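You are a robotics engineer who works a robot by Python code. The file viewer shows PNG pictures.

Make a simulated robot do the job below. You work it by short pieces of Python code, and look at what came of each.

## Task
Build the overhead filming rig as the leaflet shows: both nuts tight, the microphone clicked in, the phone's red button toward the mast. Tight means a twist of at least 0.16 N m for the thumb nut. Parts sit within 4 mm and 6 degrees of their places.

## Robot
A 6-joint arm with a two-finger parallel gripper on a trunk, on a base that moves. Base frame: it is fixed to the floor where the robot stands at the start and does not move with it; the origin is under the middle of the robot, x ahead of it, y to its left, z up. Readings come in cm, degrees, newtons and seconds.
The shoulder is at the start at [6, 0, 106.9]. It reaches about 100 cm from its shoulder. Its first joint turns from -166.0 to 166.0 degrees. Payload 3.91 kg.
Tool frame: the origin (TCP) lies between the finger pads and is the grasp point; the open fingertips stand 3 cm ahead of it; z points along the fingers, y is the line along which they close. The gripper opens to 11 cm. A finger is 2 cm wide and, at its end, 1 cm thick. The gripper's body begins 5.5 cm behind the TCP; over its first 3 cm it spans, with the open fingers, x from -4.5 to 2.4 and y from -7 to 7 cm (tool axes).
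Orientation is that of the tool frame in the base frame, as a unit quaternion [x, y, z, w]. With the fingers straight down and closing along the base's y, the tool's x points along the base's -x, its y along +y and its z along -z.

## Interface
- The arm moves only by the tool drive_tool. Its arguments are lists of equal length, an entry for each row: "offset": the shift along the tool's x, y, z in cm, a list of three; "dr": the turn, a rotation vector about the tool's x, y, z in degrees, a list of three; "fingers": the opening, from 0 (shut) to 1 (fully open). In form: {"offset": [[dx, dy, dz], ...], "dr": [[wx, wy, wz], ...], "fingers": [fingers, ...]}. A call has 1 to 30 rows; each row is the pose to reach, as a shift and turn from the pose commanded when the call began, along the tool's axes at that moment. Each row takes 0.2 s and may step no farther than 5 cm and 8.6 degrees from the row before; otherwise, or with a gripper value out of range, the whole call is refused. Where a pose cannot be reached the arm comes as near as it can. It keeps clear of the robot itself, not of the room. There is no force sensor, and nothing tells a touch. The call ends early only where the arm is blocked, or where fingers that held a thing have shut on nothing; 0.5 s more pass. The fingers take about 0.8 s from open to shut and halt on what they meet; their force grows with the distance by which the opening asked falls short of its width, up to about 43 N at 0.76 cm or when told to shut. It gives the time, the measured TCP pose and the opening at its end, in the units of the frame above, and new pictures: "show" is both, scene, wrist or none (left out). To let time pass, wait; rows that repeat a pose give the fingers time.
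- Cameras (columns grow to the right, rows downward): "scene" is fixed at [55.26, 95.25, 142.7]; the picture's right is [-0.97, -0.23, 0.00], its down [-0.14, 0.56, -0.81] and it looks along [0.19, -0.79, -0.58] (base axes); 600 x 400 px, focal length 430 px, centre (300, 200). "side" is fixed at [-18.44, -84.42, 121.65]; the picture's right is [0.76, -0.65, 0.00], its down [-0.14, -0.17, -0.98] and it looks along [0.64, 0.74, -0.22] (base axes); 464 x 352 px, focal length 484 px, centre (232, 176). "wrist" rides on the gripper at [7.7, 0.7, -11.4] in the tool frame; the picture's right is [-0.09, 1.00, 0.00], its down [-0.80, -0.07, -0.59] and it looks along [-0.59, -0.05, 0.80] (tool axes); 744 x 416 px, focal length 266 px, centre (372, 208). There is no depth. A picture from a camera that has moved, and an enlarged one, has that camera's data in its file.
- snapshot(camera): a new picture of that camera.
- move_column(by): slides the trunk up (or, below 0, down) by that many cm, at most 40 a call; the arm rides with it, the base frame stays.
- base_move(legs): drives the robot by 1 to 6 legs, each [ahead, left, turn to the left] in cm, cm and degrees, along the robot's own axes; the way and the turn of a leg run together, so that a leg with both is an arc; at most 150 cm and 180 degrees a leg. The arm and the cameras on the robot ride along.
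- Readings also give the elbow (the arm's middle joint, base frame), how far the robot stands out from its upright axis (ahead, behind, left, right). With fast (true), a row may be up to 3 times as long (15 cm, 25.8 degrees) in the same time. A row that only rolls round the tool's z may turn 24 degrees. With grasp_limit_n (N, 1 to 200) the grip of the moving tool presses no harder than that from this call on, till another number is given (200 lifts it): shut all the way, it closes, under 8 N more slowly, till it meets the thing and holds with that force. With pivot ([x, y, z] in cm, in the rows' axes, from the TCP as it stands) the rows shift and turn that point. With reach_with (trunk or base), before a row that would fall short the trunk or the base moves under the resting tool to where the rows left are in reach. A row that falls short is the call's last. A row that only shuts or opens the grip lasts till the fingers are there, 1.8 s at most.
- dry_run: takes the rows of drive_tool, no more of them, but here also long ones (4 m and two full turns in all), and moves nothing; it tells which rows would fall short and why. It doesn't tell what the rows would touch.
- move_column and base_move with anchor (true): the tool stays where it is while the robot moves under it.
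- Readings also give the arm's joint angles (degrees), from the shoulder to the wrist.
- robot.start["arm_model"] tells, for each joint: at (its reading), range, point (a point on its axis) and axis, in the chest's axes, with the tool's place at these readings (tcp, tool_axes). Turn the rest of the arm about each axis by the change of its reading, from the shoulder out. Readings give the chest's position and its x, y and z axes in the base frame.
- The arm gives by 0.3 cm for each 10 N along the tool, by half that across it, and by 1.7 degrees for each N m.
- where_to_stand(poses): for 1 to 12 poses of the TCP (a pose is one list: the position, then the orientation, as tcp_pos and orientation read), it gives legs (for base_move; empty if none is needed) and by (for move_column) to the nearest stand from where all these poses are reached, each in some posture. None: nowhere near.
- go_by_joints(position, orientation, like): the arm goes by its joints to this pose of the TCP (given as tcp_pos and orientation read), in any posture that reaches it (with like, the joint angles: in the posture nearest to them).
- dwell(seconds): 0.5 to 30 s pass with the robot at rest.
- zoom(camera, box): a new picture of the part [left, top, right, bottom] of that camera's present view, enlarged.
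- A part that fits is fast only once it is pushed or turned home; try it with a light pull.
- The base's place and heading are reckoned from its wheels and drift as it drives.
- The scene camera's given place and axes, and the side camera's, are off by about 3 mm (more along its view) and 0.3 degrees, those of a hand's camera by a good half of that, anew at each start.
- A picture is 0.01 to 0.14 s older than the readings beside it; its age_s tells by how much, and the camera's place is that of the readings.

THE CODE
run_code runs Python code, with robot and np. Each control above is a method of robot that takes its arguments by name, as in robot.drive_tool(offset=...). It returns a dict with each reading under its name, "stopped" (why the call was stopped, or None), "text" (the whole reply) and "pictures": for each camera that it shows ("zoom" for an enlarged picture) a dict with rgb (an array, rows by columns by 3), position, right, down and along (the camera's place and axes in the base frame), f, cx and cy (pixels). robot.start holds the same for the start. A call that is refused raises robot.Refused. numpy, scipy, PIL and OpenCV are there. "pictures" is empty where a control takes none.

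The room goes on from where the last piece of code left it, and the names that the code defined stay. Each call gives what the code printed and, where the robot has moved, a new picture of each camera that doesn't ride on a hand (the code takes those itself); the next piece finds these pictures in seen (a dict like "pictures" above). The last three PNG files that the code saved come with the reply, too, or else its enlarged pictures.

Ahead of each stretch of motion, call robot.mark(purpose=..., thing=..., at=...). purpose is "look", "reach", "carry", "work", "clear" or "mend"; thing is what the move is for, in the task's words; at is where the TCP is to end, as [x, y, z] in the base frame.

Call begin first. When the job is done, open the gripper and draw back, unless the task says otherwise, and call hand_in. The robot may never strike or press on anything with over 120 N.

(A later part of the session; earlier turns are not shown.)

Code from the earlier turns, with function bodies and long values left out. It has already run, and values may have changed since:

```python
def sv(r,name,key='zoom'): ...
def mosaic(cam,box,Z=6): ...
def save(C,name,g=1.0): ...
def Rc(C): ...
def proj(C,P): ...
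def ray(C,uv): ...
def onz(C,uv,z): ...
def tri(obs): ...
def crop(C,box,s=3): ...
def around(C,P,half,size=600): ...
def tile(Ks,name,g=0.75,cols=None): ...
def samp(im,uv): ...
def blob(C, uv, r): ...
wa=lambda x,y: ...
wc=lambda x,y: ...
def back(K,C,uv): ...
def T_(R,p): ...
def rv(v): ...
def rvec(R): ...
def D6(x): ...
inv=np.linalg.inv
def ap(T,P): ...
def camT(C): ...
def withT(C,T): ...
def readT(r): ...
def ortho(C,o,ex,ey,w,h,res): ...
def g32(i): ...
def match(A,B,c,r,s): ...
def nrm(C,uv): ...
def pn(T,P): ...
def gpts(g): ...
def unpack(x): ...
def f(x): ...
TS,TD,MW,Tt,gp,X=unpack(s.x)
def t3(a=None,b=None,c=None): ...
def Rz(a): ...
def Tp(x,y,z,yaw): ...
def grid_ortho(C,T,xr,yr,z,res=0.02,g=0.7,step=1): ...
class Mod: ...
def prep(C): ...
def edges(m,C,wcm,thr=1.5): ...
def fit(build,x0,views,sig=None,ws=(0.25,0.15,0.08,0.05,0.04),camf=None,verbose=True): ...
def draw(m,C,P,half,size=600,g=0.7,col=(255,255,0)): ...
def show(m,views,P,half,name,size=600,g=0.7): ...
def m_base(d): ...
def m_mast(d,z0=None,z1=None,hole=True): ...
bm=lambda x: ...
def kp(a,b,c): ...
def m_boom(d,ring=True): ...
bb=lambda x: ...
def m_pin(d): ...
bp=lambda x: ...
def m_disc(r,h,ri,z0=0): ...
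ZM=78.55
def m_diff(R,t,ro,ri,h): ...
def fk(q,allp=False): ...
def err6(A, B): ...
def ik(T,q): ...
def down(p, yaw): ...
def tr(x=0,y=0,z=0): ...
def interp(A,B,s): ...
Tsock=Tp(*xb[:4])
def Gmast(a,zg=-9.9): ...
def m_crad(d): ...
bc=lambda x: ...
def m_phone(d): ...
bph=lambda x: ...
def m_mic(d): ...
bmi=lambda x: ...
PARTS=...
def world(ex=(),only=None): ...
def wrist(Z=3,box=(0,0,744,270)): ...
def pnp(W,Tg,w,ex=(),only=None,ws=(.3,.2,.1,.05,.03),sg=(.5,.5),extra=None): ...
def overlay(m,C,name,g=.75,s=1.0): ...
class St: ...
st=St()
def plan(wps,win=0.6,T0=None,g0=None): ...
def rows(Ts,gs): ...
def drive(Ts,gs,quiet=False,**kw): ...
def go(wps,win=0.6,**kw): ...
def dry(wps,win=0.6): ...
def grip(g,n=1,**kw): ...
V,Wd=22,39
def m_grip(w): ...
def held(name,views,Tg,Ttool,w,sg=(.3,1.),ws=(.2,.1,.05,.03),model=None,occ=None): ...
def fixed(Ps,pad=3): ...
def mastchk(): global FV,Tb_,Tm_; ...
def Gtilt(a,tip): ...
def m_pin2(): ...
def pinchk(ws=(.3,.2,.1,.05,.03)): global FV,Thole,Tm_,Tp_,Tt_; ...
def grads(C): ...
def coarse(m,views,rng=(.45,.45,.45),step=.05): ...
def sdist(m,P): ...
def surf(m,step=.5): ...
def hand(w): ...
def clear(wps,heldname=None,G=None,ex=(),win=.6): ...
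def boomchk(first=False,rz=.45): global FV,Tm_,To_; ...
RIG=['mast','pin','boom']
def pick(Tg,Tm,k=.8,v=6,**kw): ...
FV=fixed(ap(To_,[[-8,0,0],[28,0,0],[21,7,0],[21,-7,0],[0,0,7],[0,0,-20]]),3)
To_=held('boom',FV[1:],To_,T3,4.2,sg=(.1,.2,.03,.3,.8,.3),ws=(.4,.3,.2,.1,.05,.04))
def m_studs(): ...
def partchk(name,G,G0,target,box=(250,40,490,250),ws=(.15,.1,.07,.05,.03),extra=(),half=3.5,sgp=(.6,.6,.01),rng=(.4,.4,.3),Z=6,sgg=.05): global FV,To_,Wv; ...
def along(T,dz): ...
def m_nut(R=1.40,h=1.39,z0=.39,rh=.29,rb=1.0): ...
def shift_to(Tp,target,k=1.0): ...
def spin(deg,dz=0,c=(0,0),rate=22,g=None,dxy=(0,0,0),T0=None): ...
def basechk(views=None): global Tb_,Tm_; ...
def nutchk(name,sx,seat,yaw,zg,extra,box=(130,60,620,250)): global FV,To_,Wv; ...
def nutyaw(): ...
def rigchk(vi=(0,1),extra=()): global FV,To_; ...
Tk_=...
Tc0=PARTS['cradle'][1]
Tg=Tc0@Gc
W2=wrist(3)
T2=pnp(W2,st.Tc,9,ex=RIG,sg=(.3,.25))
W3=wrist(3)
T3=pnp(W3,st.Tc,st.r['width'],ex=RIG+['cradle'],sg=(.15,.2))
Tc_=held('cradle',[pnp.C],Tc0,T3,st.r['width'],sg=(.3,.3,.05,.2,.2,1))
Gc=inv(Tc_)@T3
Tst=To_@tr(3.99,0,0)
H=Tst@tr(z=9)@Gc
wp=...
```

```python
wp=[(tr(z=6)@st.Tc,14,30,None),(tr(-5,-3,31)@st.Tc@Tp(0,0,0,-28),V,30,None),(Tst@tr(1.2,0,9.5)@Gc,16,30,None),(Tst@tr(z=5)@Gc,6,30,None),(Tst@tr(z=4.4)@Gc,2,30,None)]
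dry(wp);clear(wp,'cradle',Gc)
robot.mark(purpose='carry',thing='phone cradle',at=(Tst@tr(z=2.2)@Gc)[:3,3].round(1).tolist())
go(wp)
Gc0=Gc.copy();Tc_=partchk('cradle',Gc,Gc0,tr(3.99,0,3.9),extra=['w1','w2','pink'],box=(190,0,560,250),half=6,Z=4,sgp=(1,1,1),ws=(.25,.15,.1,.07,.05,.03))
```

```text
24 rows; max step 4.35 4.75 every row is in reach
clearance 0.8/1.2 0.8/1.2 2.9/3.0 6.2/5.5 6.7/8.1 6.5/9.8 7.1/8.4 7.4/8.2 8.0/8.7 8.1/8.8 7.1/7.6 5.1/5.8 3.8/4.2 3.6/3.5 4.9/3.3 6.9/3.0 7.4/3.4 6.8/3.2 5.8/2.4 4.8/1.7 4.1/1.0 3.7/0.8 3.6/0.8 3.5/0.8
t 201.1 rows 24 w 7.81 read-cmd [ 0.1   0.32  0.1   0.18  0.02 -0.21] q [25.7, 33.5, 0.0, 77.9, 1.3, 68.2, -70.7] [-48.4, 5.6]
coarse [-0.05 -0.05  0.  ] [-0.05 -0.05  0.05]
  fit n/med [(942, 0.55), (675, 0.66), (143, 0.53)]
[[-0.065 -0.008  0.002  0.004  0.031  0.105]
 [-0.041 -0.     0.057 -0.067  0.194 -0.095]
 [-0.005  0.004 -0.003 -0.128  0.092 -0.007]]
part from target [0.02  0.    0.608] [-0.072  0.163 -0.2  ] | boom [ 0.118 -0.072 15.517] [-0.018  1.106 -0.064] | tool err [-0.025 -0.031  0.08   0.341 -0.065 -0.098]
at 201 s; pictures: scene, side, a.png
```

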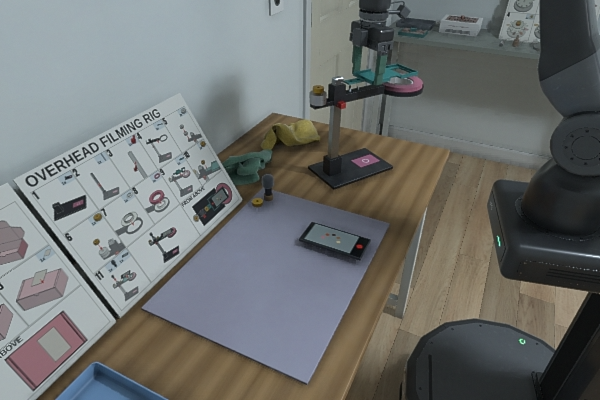

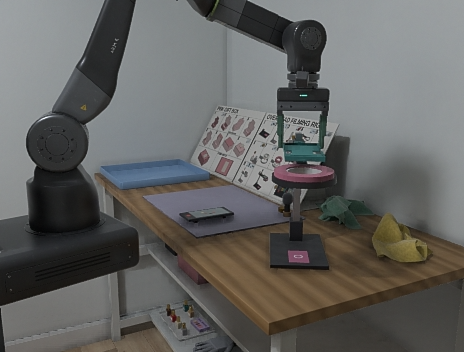

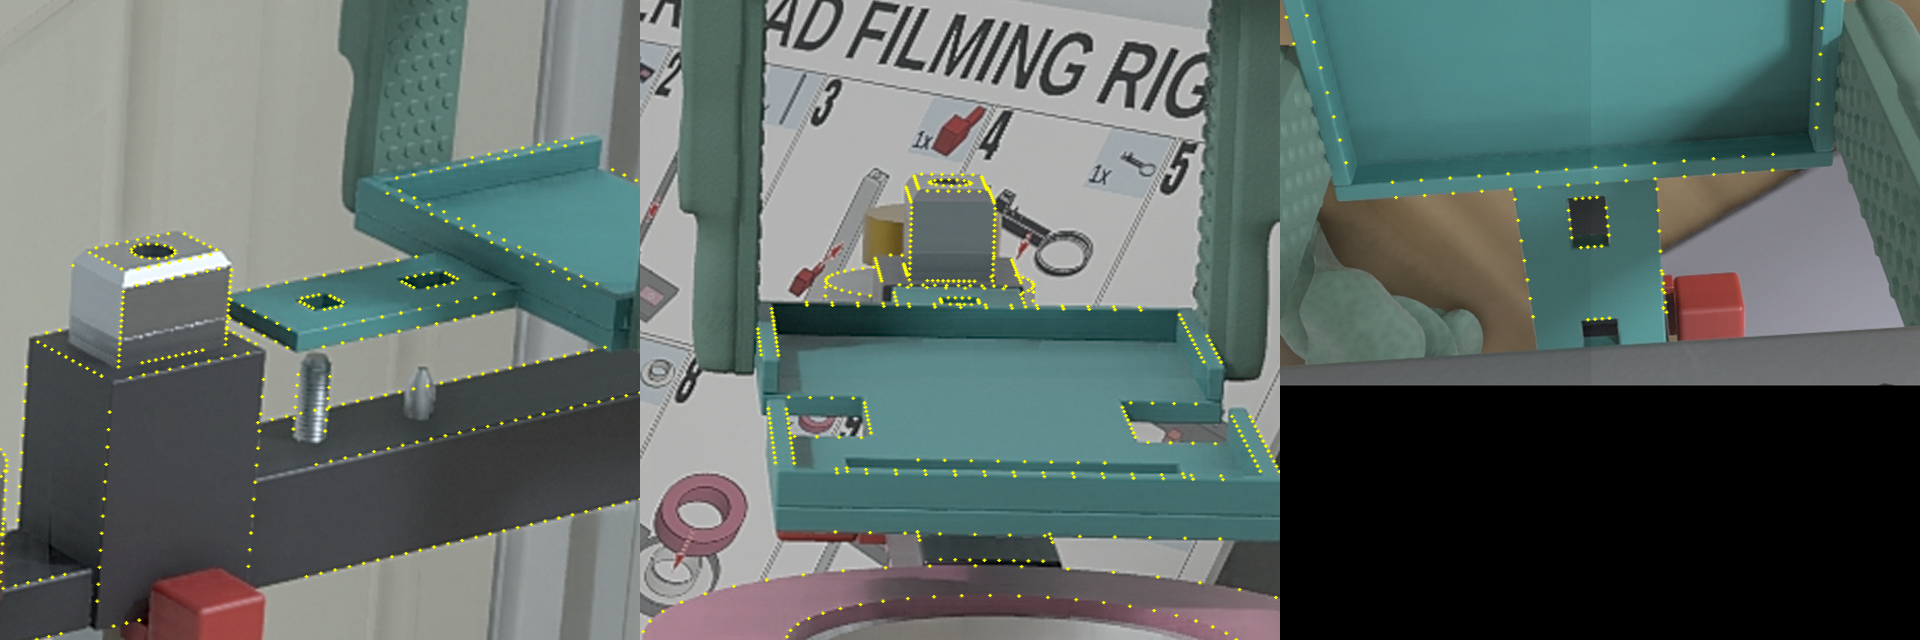

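```python
Gc=inv(Tc_)@st.Tc
A=shift_to(Tc_,tr(3.99,0,3.45),.5)
go([(A,1.3,5,None)],win=.3)
kw=dict(extra=['w1','w2','pink'],box=(190,0,560,250),half=6,Z=4,sgp=(1,1,1),ws=(.25,.15,.1,.07,.05,.03))
Tc_=partchk('cradle',Gc,Gc0,tr(3.99,0,3.9),**kw)
E=inv(To_@tr(3.99,0,3.9))@Tc_
if E[2,3]<-.33 and np.hypot(*E[:2,3])<.1:
    Gc=inv(Tc_)@st.Tc
    go([(shift_to(Tc_,tr(3.99,0,2.2),.5),1.6,5,None)],win=.3)
    Tc_=partchk('cradle',Gc,Gc0,tr(3.99,0,2.2),**kw)
```

```text
t 202.6 rows 6 w 7.81 read-cmd [ 0.07  0.26  0.11  0.18  0.02 -0.21] q [25.6, 34.3, 0.0, 78.7, 1.3, 66.6, -70.6] [-48.4, 5.6]
coarse [-0. -0.  0.] [-0.  -0.  -0.1]
  fit n/med [(907, 0.56), (685, 0.63), (138, 0.58)]
[[ 0.003  0.009 -0.003  0.016 -0.008 -0.014]
 [-0.027  0.004  0.019 -0.076  0.013 -0.034]
 [-0.006  0.004 -0.007 -0.085  0.055 -0.014]]
part from target [-0.017 -0.003 -0.528] [-0.164  0.184 -0.219] | boom [ 0.121 -0.063 15.514] [-0.002  1.098 -0.079] | tool err [-0.003 -0.014 -0.003  0.348 -0.023 -0.138]
t 203.8 rows 5 w 7.81 read-cmd [-0.05  0.28  0.14  0.07 -0.02 -0.06] q [25.6, 35.0, 0.0, 79.6, 1.2, 65.0, -70.6] [-48.4, 5.6]
coarse [-0.05 -0.05  0.  ] [-0.05  0.05  0.1 ]
  fit n/med [(849, 0.59), (696, 0.7), (137, 0.48)]
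[[-0.059 -0.007 -0.002  0.046  0.043  0.01 ]
 [-0.004  0.024 -0.023  0.127 -0.035  0.035]
 [-0.004  0.001 -0.003  0.139  0.106  0.01 ]]
part from target [-0.027 -0.041  0.08 ] [-0.083  0.106 -0.195] | boom [ 0.133 -0.069 15.514] [ 0.044  1.141 -0.069] | tool err [-0.048  0.032  0.077  0.109 -0.282 -0.087]
at 204 s; pictures: scene, side, a.png
```

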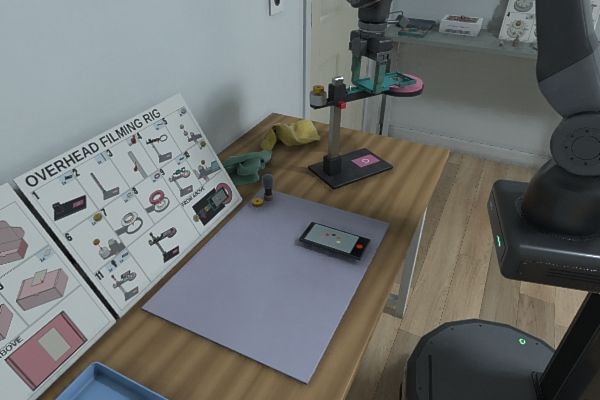

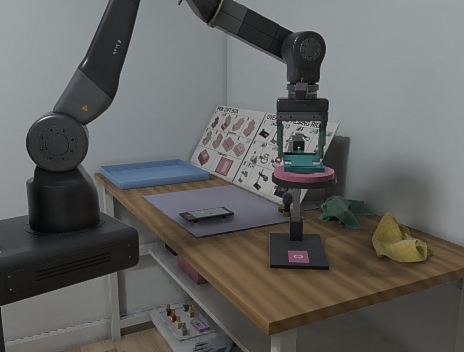

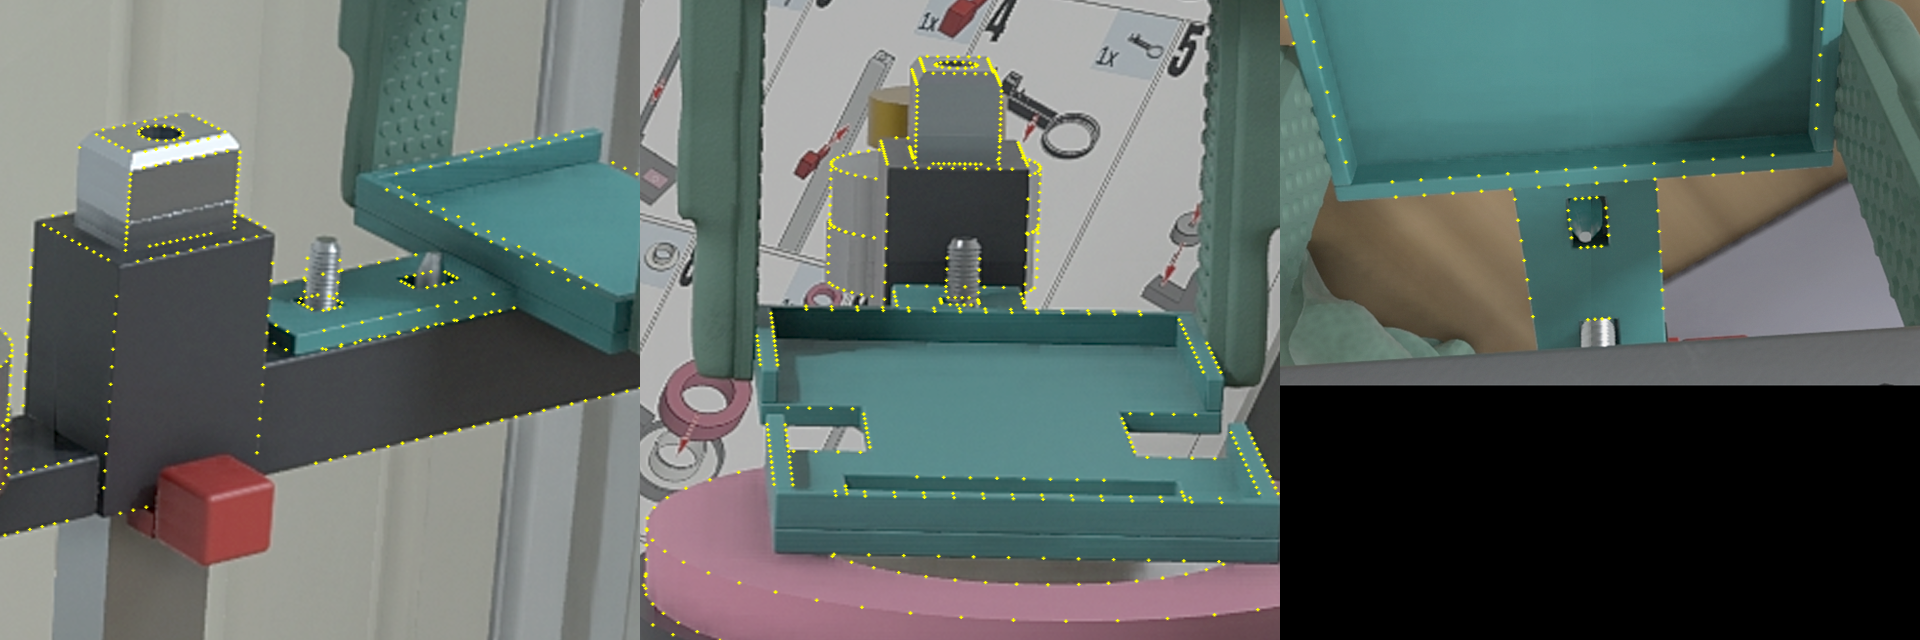

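```python
PARTS['cradle']=(PARTS['cradle'][0],To_@tr(3.98,0,2.2));RIG.append('cradle')
Tn0=Tp(85.586,12.221,ZM,238.5);PARTS['nutB']=(PARTS['nutB'][0],Tn0)
mm=m_mic([1.5,.88,3,5,2]);mm.ocyl([0,0],1.3,5,6.05);mm.ocyl([0,0],1.2,-1.4,0);PARTS['mic']=(mm,PARTS['mic'][1])
Gn=Gtilt(0,[.55,0,.5]);Tg=Tn0@Gn
robot.mark(purpose='clear',thing='phone cradle',at=(tr(z=7)@st.Tc)[:3,3].round(1).tolist())
grip(9.0)
wp=[(tr(z=8)@st.Tc,16,30,None),(tr(-3,-3,29)@Tg,V,30,3.8),(tr(z=10)@Tg,V,Wd,None),(tr(z=2.2)@Tg,10,30,None)]
dry(wp);clear(wp)
```

```text
t 204.6 rows 1 w 9.00 read-cmd [ 0.02  0.25 -0.05  0.07 -0.02 -0.06] q [25.6, 35.1, 0.0, 79.6, 1.2, 64.9, -70.6] [-48.4, 5.6]
21 rows; max step 4.28 2.03 every row is in reach
clearance 0.5 1.0 3.7 6.0 4.7 3.1 3.1 4.0 5.6 9.0 11.3 12.4 9.2 6.4 5.3 2.7 1.6 1.4 1.4 1.4 1.4
at 205 s; pictures: scene, side
```

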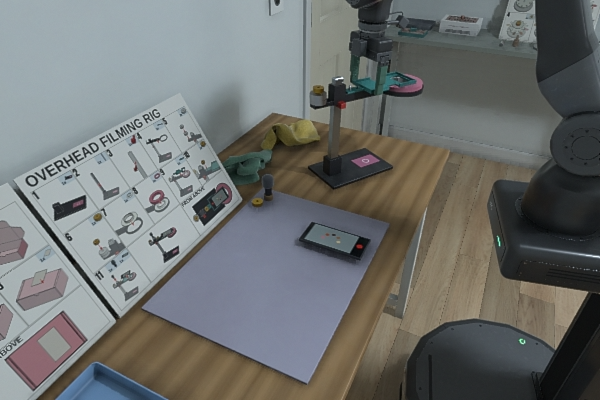

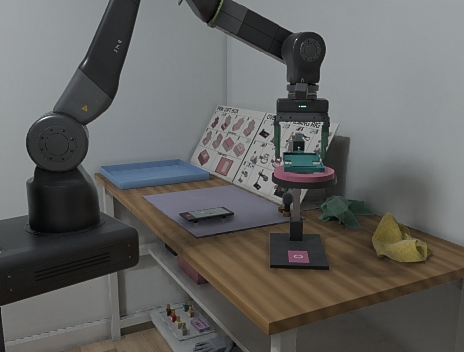

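```python
robot.mark(purpose='reach',thing='thumb nut for the cradle',at=Tg[:3,3].round(1).tolist())
go(wp)
W2=wrist(3);T2=pnp(W2,st.Tc,3.8,ex=RIG,sg=(.2,.2));print(err6(st.Tc,T2))
overlay(pnp.m,pnp.C,'a.png',s=.6)
```

```text
t 209.8 rows 21 w 3.82 read-cmd [ 0.06  0.26  0.16  0.1   0.06 -0.09] q [-3.4, 66.7, 0.0, 55.5, 0.0, 57.7, -54.9] [-48.4, 5.6]
  fit n/med [(111, 0.45)]
[ 0.013 -0.027  0.06   0.088  0.232 -0.054]
at 210 s; pictures: scene, side, a.png
```

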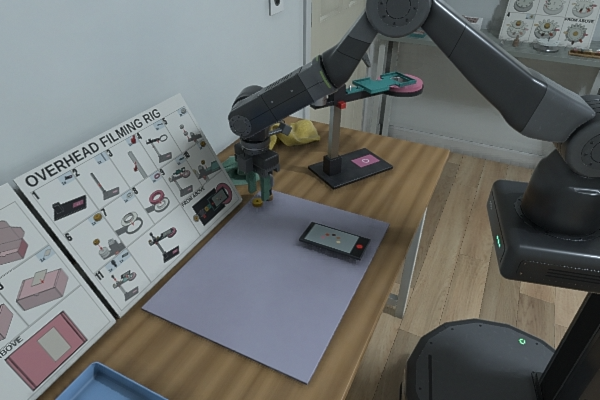

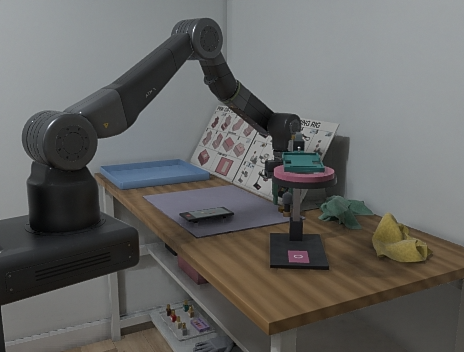

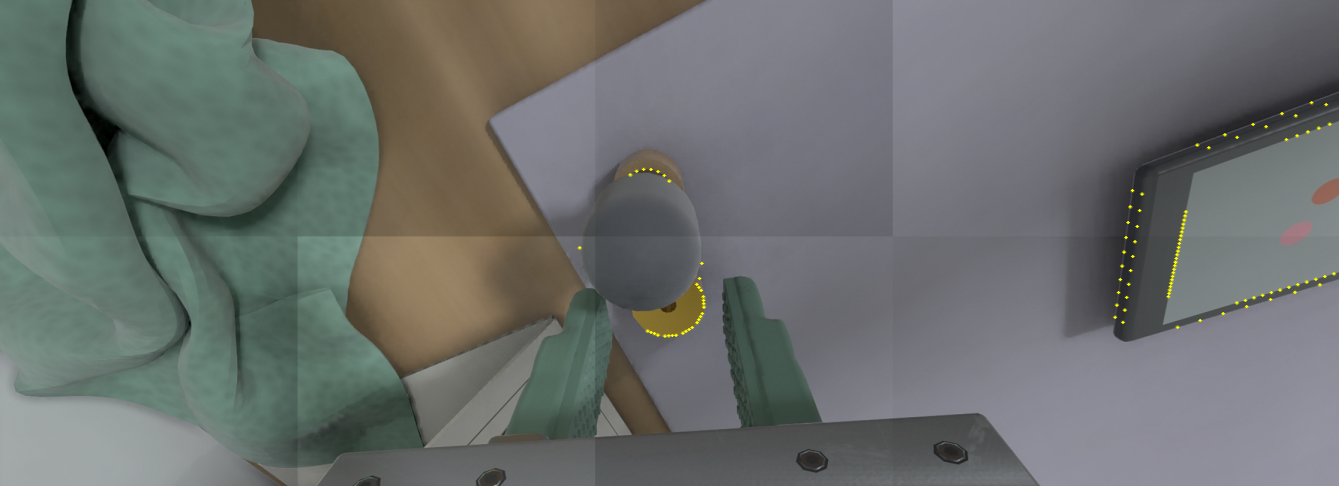

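```python
pick(Tg,T2,k=.3,v=5,grasp_limit_n=15)
Tst=To_@Tp(3.99,0,0,44)
wp=[(tr(z=9)@st.Tc,14,30,None),(tr(-3,-3,30)@st.Tc@Tp(0,0,0,-15),V,30,None),(Tst@tr(z=9.8)@Gn,V,30,None),(Tst@tr(z=5.1)@Gn,6,30,None),(Tst@tr(z=4.55)@Gn,2,30,None)]
dry(wp);clear(wp,'nutB',Gn)
assert 2.5<st.r['width']<2.8
robot.mark(purpose='carry',thing='thumb nut for the cradle',at=(Tst@tr(z=3)@Gn)[:3,3].round(1).tolist())
go(wp)
Wn=withT(wrist(6,(310,120,434,230)),st.Tc@MW)
Tn_=held('nutB',[Wn],st.Tc@inv(Gn),st.Tc,st.r['width'],sg=(.3,.3,.15,.3,.3,2));Gn0=inv(Tn_)@st.Tc;print(Gn0)
kw=dict(extra=['w1','w2','pink','cradle'],box=(190,0,620,250),sgp=(.4,.4,.5),Z=5)
Tn_=partchk('nutB',Gn0,Gn0,Tp(3.99,0,3.9,44),**kw)
```

```text
t 212.3 rows 6 w 2.63 read-cmd [ 0.03  0.36  0.06  0.06 -0.1  -0.09] q [-3.4, 68.7, 0.0, 55.4, 0.1, 55.6, -54.9] [-48.4, 5.6]
22 rows; max step 4.42 3.09 every row is in reach
clearance 1.1/1.4 1.1/1.6 1.1/1.1 1.3/1.3 3.7/3.3 5.6/7.2 7.9/11.5 11.5/13.0 11.6/12.2 10.1/10.7 7.0/7.5 4.8/4.6 3.9/4.3 3.5/3.0 3.5/3.0 3.0/3.0 2.1/2.3 1.4/1.7 1.1/1.3 0.6/1.0 0.5/0.9 0.4/0.9
t 217.6 rows 22 w 2.63 read-cmd [0.15 0.34 0.   0.11 0.1  0.27] q [20.9, 35.0, 0.0, 74.3, 1.1, 70.1, -110.2] [-48.4, 5.6]
  fit n/med [(66, 0.27)]
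  held nutB [-0.024  0.007  0.017  0.121 -0.122 -0.034] [0.016 0.006 0.024 0.234 0.223 0.723]
[[ 1.     0.001 -0.002  0.582]
 [ 0.001 -1.    -0.002  0.001]
 [-0.002  0.002 -1.     3.482]
 [ 0.     0.     0.     1.   ]]
coarse [-0. -0.  0.] [ 0.1   0.05 -0.  ]
  fit n/med [(976, 0.76), (554, 0.95), (317, 0.68)]
[[ 0.006  0.009 -0.003  0.024 -0.023 -0.019]
 [ 0.003 -0.047 -0.023  0.127  0.027  0.052]
 [ 0.003 -0.003  0.009  0.018  0.064  0.044]]
part from target [-0.08   0.057  0.643] [ 0.246 -0.063  0.036] | boom [ 0.139 -0.06  15.511] [ 0.068  1.118 -0.088] | tool err [ 0.043  0.039 -0.016  0.086 -0.148  0.095]
at 218 s; pictures: scene, side, a.png
```

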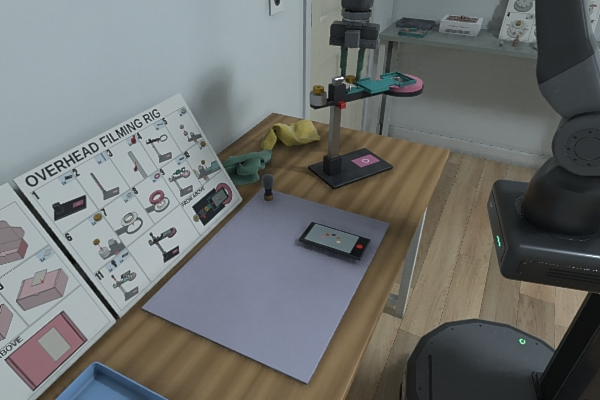

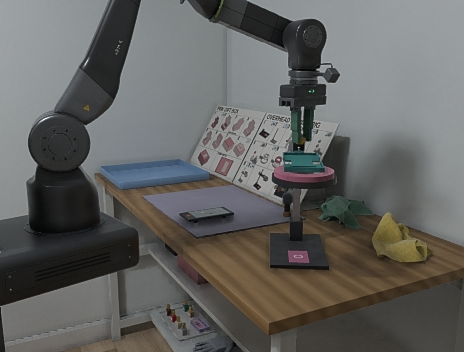

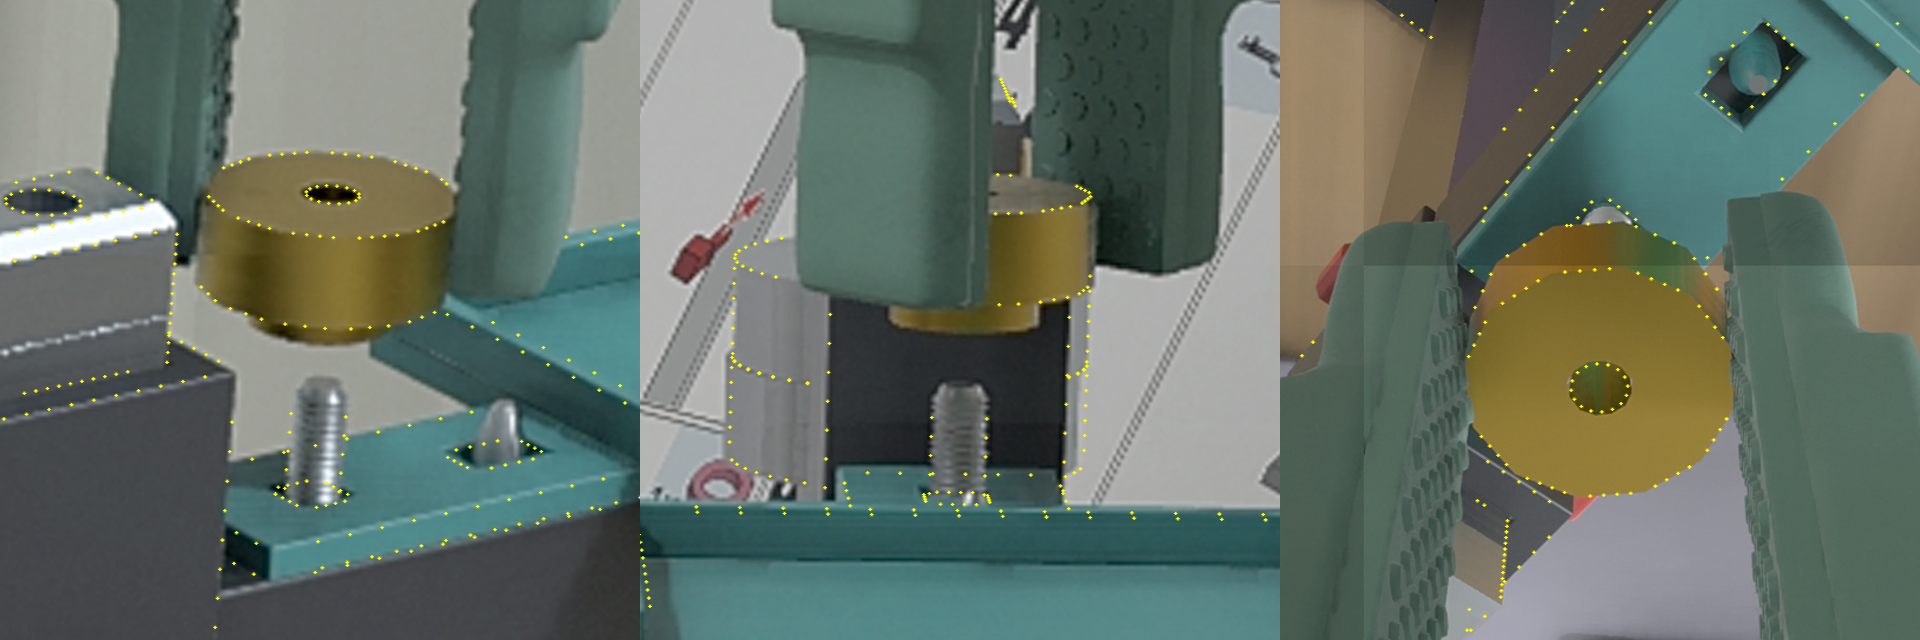

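```python
Tc_=held('cradle',FV+[Wv],PARTS['cradle'][1],partchk.tool,2.63,sg=(.1,.1,.05,.3,.3,1),ws=(.2,.15,.1,.05,.04),occ=world(only=('boom','mast'))+PARTS['nutB'][0].at(Tn_));PARTS['cradle']=(PARTS['cradle'][0],Tc_)
Tn_=partchk('nutB',Gn0,Gn0,Tp(3.99,0,3.9,44),**kw)
Gn=inv(Tn_)@st.Tc
A=shift_to(Tn_,Tp(3.99,0,4.05,44),.65)
go([(A,1.2,5,None),(along(A,-.65),1.,5,None)],win=.3)
Tn_=partchk('nutB',Gn,Gn0,Tp(3.99,0,3.9,44),**kw)
```

```text
fit n/med [(270, 0.72), (235, 0.81), (143, 0.87)]
  held cradle [-0.023 -0.046  0.047  0.253 -0.035 -0.179] [0.003 0.003 0.005 0.053 0.021 0.022]
coarse [-0. -0.  0.] [ 0.1   0.05 -0.  ]
  fit n/med [(965, 0.61), (587, 0.59), (400, 0.66)]
[[ 0.     0.002 -0.001 -0.017  0.     0.008]
 [ 0.007 -0.041 -0.024  0.115  0.026  0.052]
 [ 0.004 -0.003  0.01   0.013  0.077  0.049]]
part from target [-0.08   0.061  0.643] [ 0.246 -0.075  0.029] | boom [ 0.139 -0.057 15.51 ] [ 0.051  1.118 -0.08 ] | tool err [ 0.05   0.034 -0.016  0.098 -0.131  0.102]
t 219.3 rows 7 w 2.63 read-cmd [ 0.06  0.43  0.06  0.11 -0.06  0.27] q [20.9, 35.6, 0.0, 75.5, 1.1, 68.3, -110.2] [-48.4, 5.6]
coarse [-0. -0.  0.] [-0.05 -0.   -0.05]
  fit n/med [(945, 0.59), (557, 0.64), (377, 0.77)]
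[[-0.001 -0.005 -0.     0.04  -0.011 -0.022]
 [-0.021 -0.014  0.026  0.027 -0.098  0.02 ]
 [-0.004  0.     0.002 -0.     0.186  0.031]]
part from target [-0.04  -0.039 -0.523] [ 0.252 -0.138  0.071] | boom [ 0.137 -0.063 15.509] [ 0.092  1.107 -0.102] | tool err [-0.012  0.063 -0.048  0.108 -0.146  0.104]
at 219 s; pictures: scene, side, a.png
```

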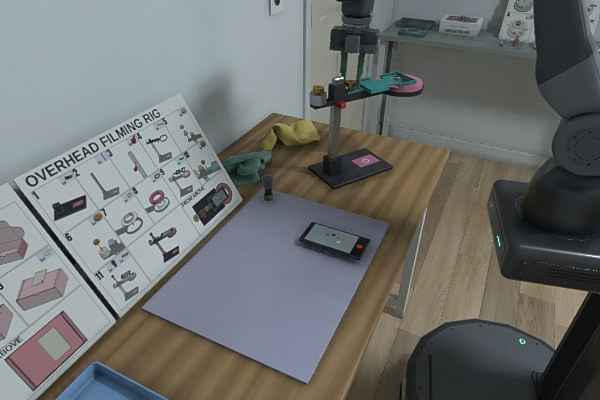

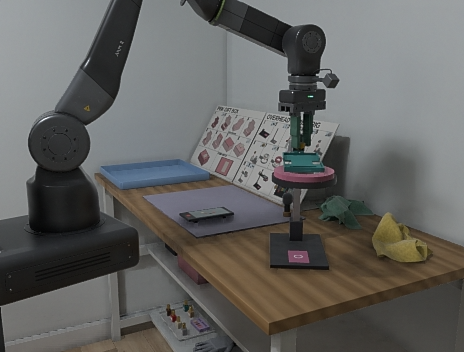

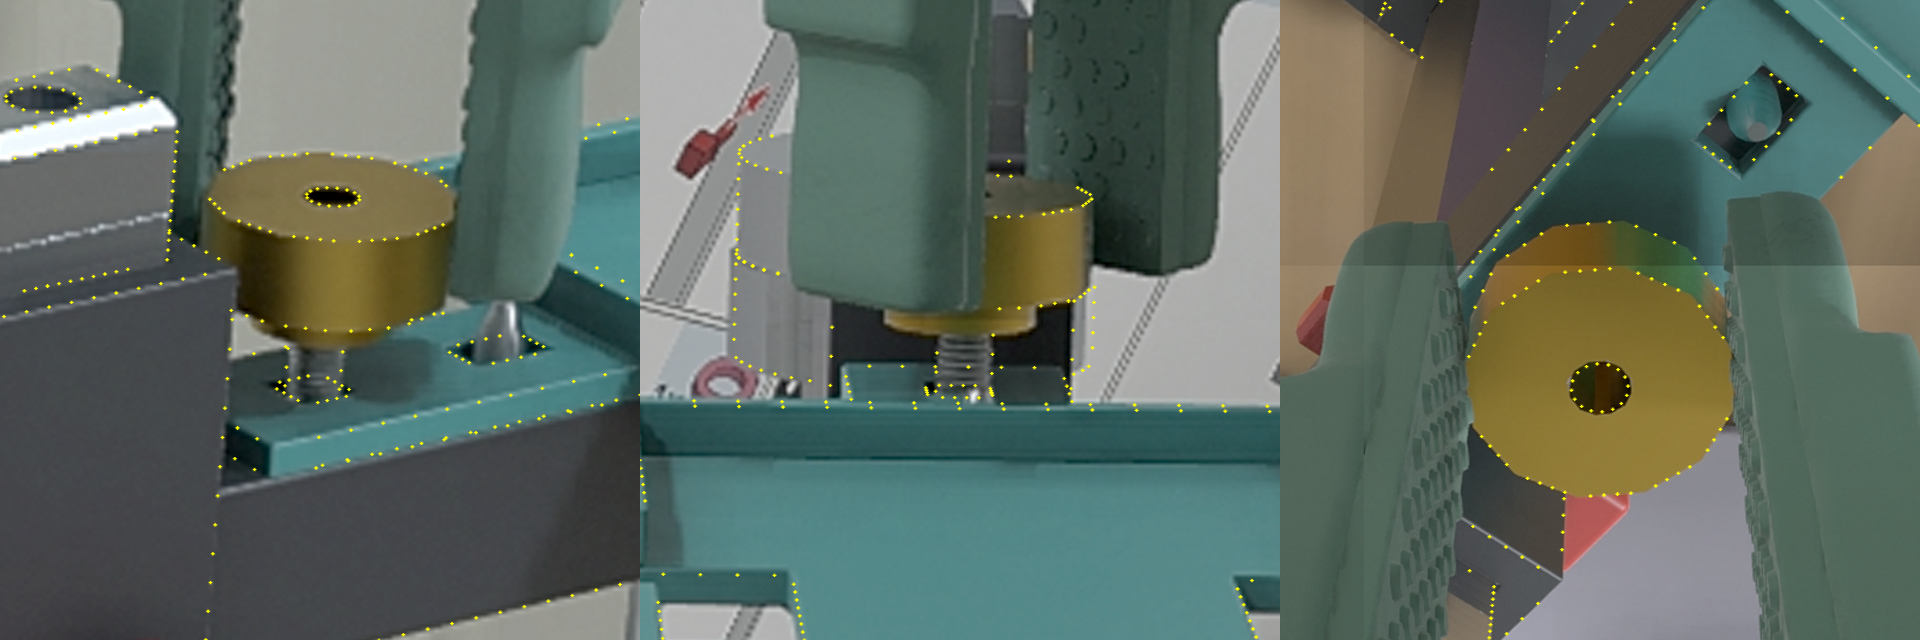

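```python
Gn=inv(Tn_)@st.Tc;cn=inv(Gn0)[:2,3]
A=shift_to(Tn_,Tp(3.99,0,2.86,44),.5)
robot.mark(purpose='work',thing='thumb nut for the cradle',at=A[:3,3].round(1).tolist())
Ts,gs=plan([(A,1.,5,None)],.3);T2_,g2=spin(90,.02,cn,20,T0=A)
drive(Ts+T2_,gs+g2)
Tn_=partchk('nutB',Gn,Gn0,Tp(3.99,0,2.6,-46),rng=(.3,.3,.4),**kw)
```

```text
t 221.6 rows 10 w 2.63 read-cmd [ 0.03  0.32  0.23  0.13 -0.2  -0.02] q [20.6, 35.0, 0.0, 77.1, 1.2, 67.3, -19.9] [-48.4, 5.6]
coarse [-0.05 -0.    0.  ] [-0.15 -0.    0.15]
  fit n/med [(897, 0.71), (538, 0.64), (371, 0.66)]
[[-0.036  0.012  0.    -0.007  0.079 -0.009]
 [-0.046 -0.042  0.038 -0.145  0.351  0.118]
 [ 0.019  0.004  0.026 -0.107 -0.075  0.042]]
part from target [0.03  0.012 0.435] [0.122 0.096 0.198] | boom [ 0.137 -0.086 15.51 ] [ 0.084  1.186 -0.11 ] | tool err [-0.07   0.034  0.164  0.102 -0.208  0.232]
at 222 s; pictures: scene, side, a.png
```

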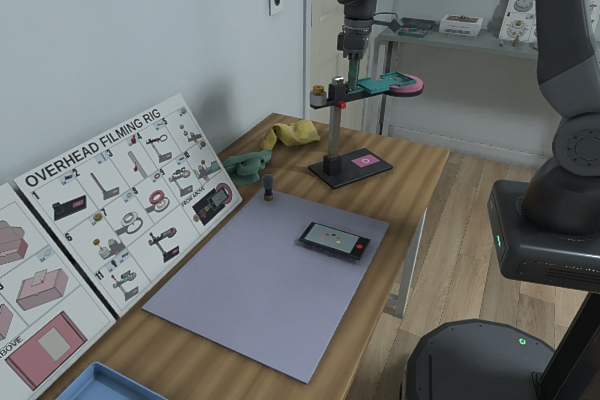

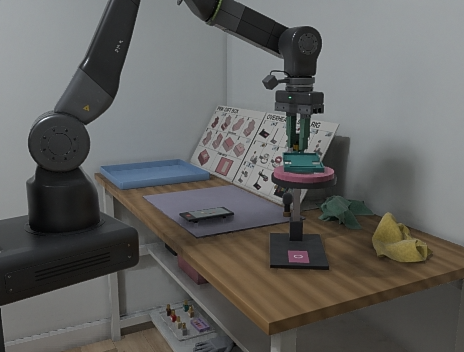

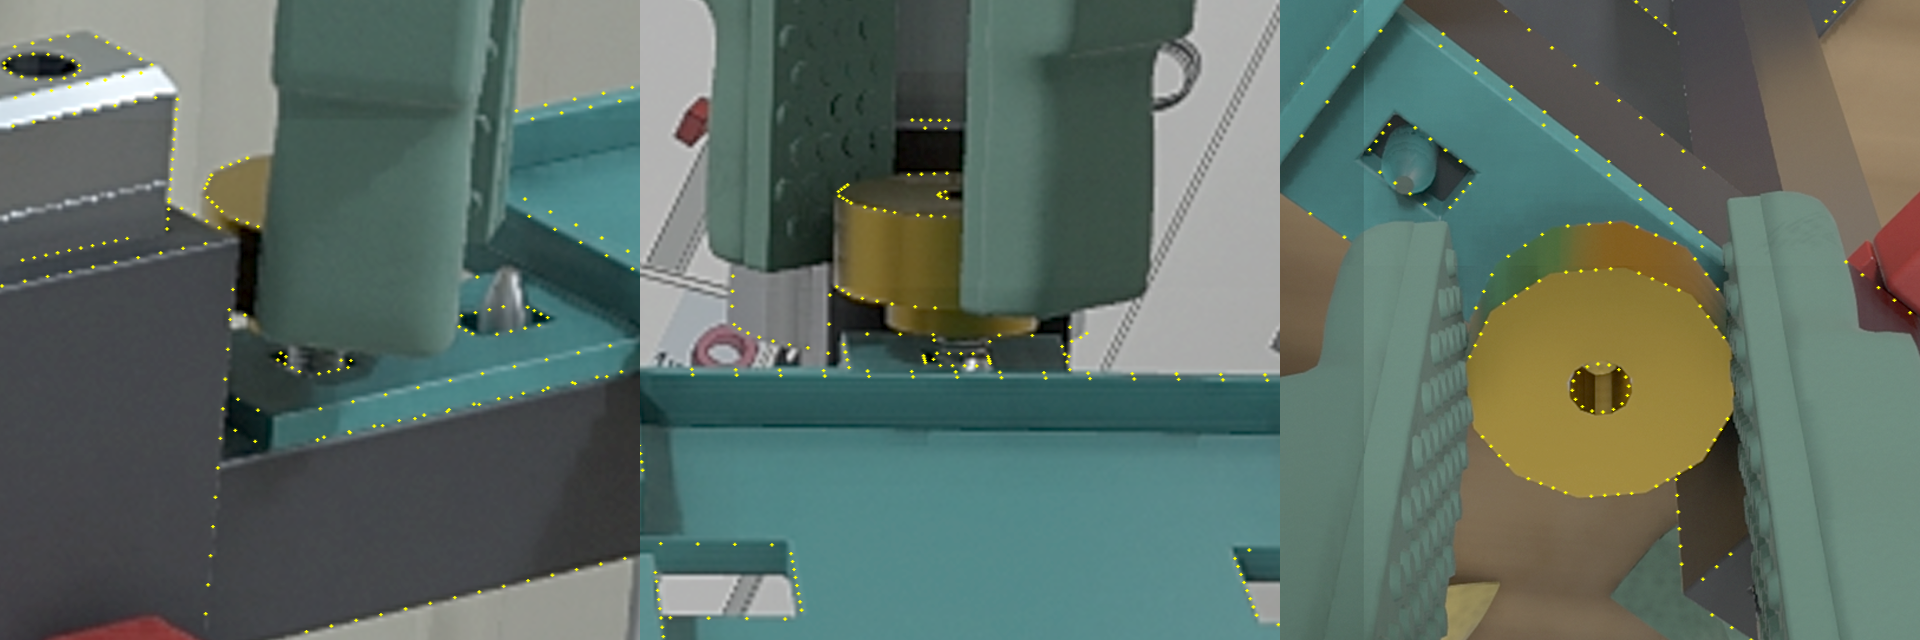

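```python
def cycle(T,up,dn,deg=90,c=None,rate=23.5):
    c=cn if c is None else c
    B,gb=spin(-deg,-up,c,rate,3.35,T0=T);F_,gf=spin(deg,dn,c,rate,0,T0=B[-1])
    return [T]+B+[B[-1]]+F_,[3.35]+gb+[0]+gf
T1_,g1=cycle(st.Tc,.12,.08);T2_,g2=cycle(T1_[-1],.08,.06)
drive(T1_+T2_,g1+g2,grasp_limit_n=200);turned=270
EX=['w1','w2','pink','cradle']
h,e=nutchk('nutB',3.99,2.6,44,.385,EX,box=(190,0,620,250))
```

```text
Traceback (most recent call last):
  File "code84", line 6, in <module>
    drive(T1_+T2_,g1+g2,grasp_limit_n=200);turned=270
    ~~~~~^^^^^^^^^^^^^^^^^^^^^^^^^^^^^^^^^
  File "code18", line 27, in drive
    r=robot.drive_tool(**rows(Ts,gs),**kw);st.r=r;st.Tprev=st.Tc;st.Tc=Ts[-1].copy();st.g=gs[-1]
Refused: row 3 steps farther than a row can; nothing moved
at 222 s; pictures: scene, side
```

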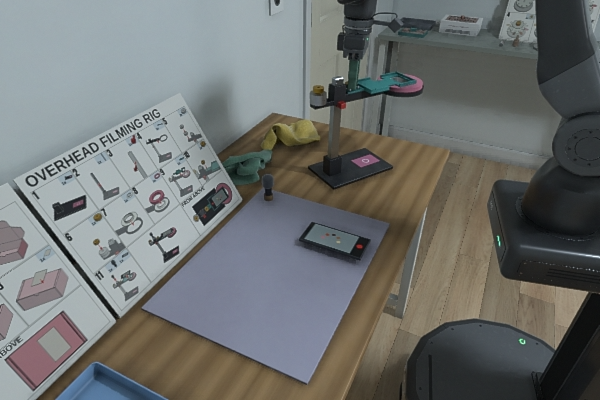

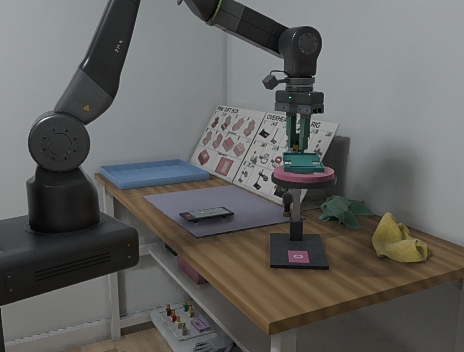

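```python
T1_,g1=cycle(st.Tc,.12,.08,rate=20);T2_,g2=cycle(T1_[-1],.08,.06,rate=20)
drive(T1_+T2_,g1+g2,grasp_limit_n=200);turned=270
EX=['w1','w2','pink','cradle']
h,e=nutchk('nutB',3.99,2.6,44,.385,EX,box=(190,0,620,250))
```

```text
t 229.8 rows 28 w 2.62 read-cmd [ 0.21  0.17  0.07  0.13 -0.2  -0.02] q [20.7, 35.1, 0.0, 77.2, 1.2, 67.0, -19.8] [-48.4, 5.6]
  fit n/med [(902, 0.8), (599, 0.65), (387, 0.67)]
nut height 0.381 yaw dev 1.03 in tool [-0.576 -0.     3.421] | boom [ 0.158 -0.03  15.519] [ 0.04   1.161 -0.012] | tool err [ 0.008 -0.007 -0.027  0.032 -0.31  -0.113]
at 230 s; pictures: scene, side, a.png
```

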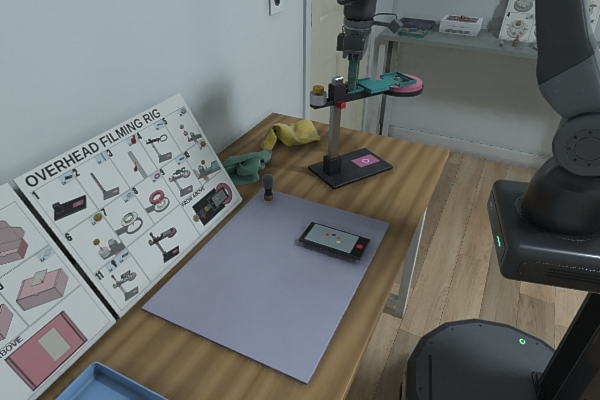

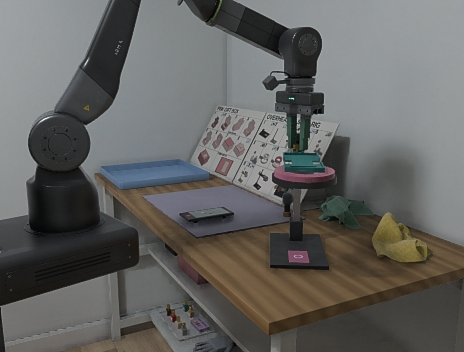

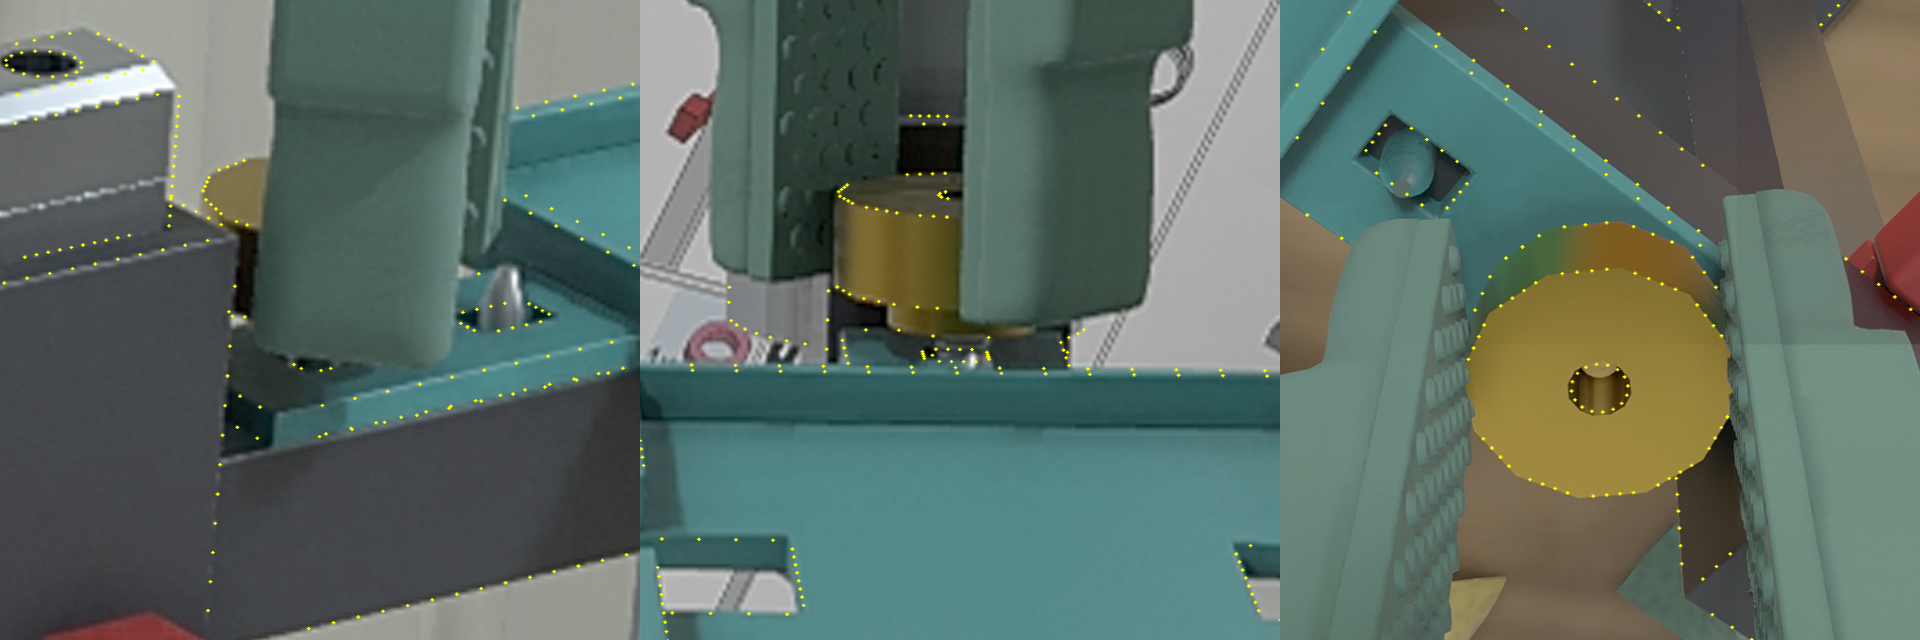

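```python
for i in range(5):
    T1_,g1=cycle(st.Tc,.025,.028,rate=20);T2_,g2=cycle(T1_[-1],.025,.028,rate=20)
    drive(T1_+T2_,g1+g2);turned+=180;hp=h
    h,e=nutchk('nutB',3.99,2.6,44.5,h-.05,EX,box=(250,60,500,250))
    if abs(hp-h-.05)>.025 or abs(rvec((inv(Tsock)@To_)[:3,:3])[2])>1.7: print('check');break
print(turned)
```

```text
t 238.1 rows 28 w 2.57 read-cmd [ 0.13  0.32  0.07  0.02  0.03 -0.02] q [20.6, 35.1, 0.0, 77.1, 1.0, 67.3, -19.8] [-48.4, 5.6]
  fit n/med [(897, 0.76), (588, 0.75), (267, 0.69)]
nut height 0.321 yaw dev 0.04 in tool [-0.672 -0.004  3.572] | boom [ 0.142 -0.051 15.52 ] [0.114 1.123 0.021] | tool err [-0.079  0.029  0.075 -0.03  -0.045 -0.2  ]
t 246.4 rows 28 w 2.57 read-cmd [ 0.19  0.27  0.3  -0.1  -0.08  0.09] q [20.5, 35.0, 0.0, 77.1, 1.1, 67.2, -19.7] [-48.4, 5.6]
  fit n/med [(907, 0.75), (594, 0.69), (288, 0.82)]
nut height 0.278 yaw dev -0.59 in tool [-0.621 -0.005  3.644] | boom [ 0.103 -0.061 15.51 ] [ 0.161  1.004 -0.075] | tool err [-0.022  0.089  0.108 -0.02  -0.146 -0.477]
t 254.7 rows 28 w 2.60 read-cmd [-0.02  0.31  0.06  0.02 -0.2   0.09] q [20.6, 35.0, 0.0, 77.3, 1.2, 67.0, -19.8] [-48.4, 5.6]
  fit n/med [(888, 0.82), (588, 0.81), (278, 0.76)]
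nut height 0.225 yaw dev -0.62 in tool [-0.563 -0.003  3.543] | boom [ 0.145 -0.102 15.523] [0.219 1.151 0.102] | tool err [-0.041  0.057 -0.038  0.068 -0.286 -0.231]
t 263.4 rows 28 w 2.60 read-cmd [ 0.    0.36  0.08 -0.21 -0.31 -0.02] q [20.5, 34.9, 0.0, 77.5, 1.1, 66.7, -19.6] [-48.4, 5.6]
  fit n/med [(895, 0.92), (580, 0.76), (292, 0.69)]
nut height 0.181 yaw dev -0.96 in tool [-0.498 -0.002  3.643] | boom [ 0.152 -0.152 15.521] [0.412 1.166 0.148] | tool err [-0.033  0.11   0.021 -0.156 -0.419 -0.149]
t 271.5 rows 28 w 2.60 read-cmd [-0.02  0.34  0.08 -0.21 -0.31 -0.02] q [20.5, 34.9, 0.0, 77.5, 1.0, 66.7, -19.5] [-48.4, 5.6]
  fit n/med [(890, 0.83), (576, 0.81), (313, 0.6)]
nut height 0.124 yaw dev -1.08 in tool [-0.554 -0.     3.704] | boom [ 0.154 -0.101 15.514] [0.277 1.187 0.16 ] | tool err [-0.058  0.066  0.021 -0.183 -0.42  -0.237]
1170
at 271 s; pictures: scene, side, a.png
```

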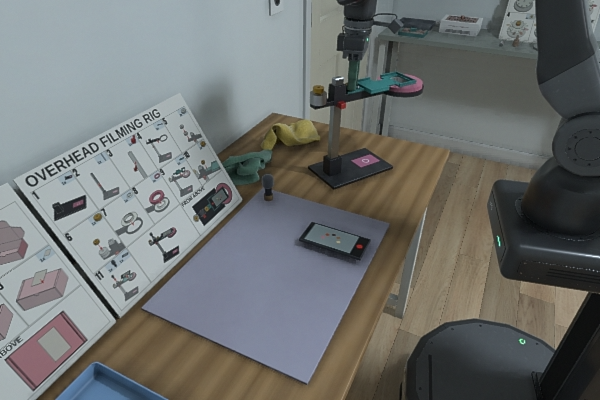

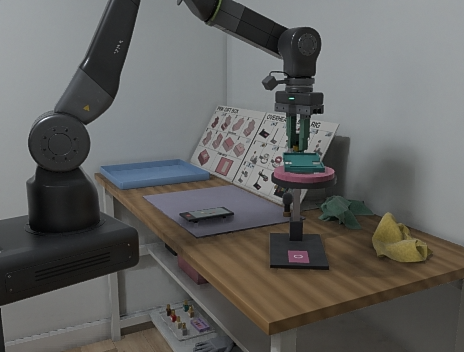

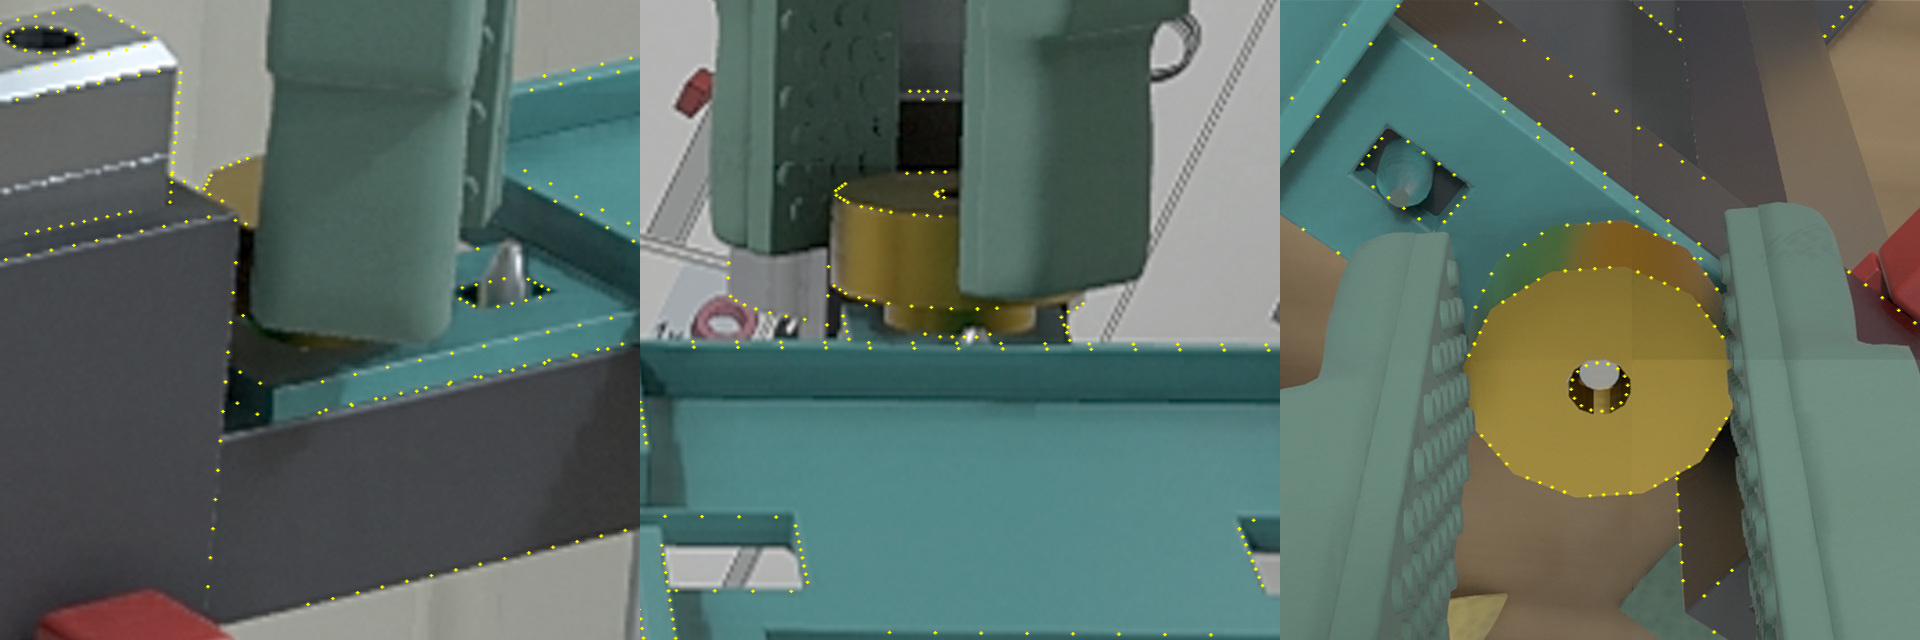

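```python
for i in range(2):
    B,gb=spin(-90,-.01,cn,20,3.35,dxy=(.03,-.05,0) if i==0 else (0,0,0));F_,gf=spin(90,.028,cn,20,0,T0=B[-1])
    drive([st.Tc]+B+[B[-1]]+F_,[3.35]+gb+[0]+gf);turned+=90
    h,e=nutchk('nutB',3.99,2.6,43.5,h-.025,EX,box=(250,60,500,250));a=nutyaw()
    if abs(a)>3 or abs(rvec((inv(Tsock)@To_)[:3,:3])[2])>1.2: break
print(turned)
```

```text
t 276.0 rows 14 w 2.59 read-cmd [ 0.07  0.29 -0.09  0.02  0.14 -0.02] q [20.6, 35.2, 0.0, 77.1, 1.1, 67.2, -19.7] [-48.4, 5.6]
  fit n/med [(884, 0.87), (574, 0.68), (315, 0.58)]
nut height 0.103 yaw dev -0.48 in tool [-0.741 -0.002  3.618] | boom [ 0.055  0.044 15.51 ] [-0.191  0.882  0.274] | tool err [-0.047  0.068 -0.049 -0.015 -0.024 -0.262]
flats against pads [[-0.65, 0.81], [-0.62, 0.81], [-0.59, 0.81]]
t 280.2 rows 14 w 2.58 read-cmd [ 0.03  0.32 -0.06 -0.21 -0.2   0.21] q [20.6, 35.0, 0.0, 77.5, 0.9, 66.7, -19.8] [-48.4, 5.6]
  fit n/med [(889, 0.8), (568, 0.7), (309, 0.7)]
nut height 0.078 yaw dev -0.39 in tool [-0.56   0.004  3.663] | boom [ 0.167 -0.083 15.517] [0.08  1.237 0.158] | tool err [-0.083  0.08  -0.029 -0.181 -0.282 -0.043]
flats against pads [[-0.91, 0.83], [-0.94, 0.84], [-0.92, 0.84]]
1350
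at 280 s; pictures: scene, side, a.png
```

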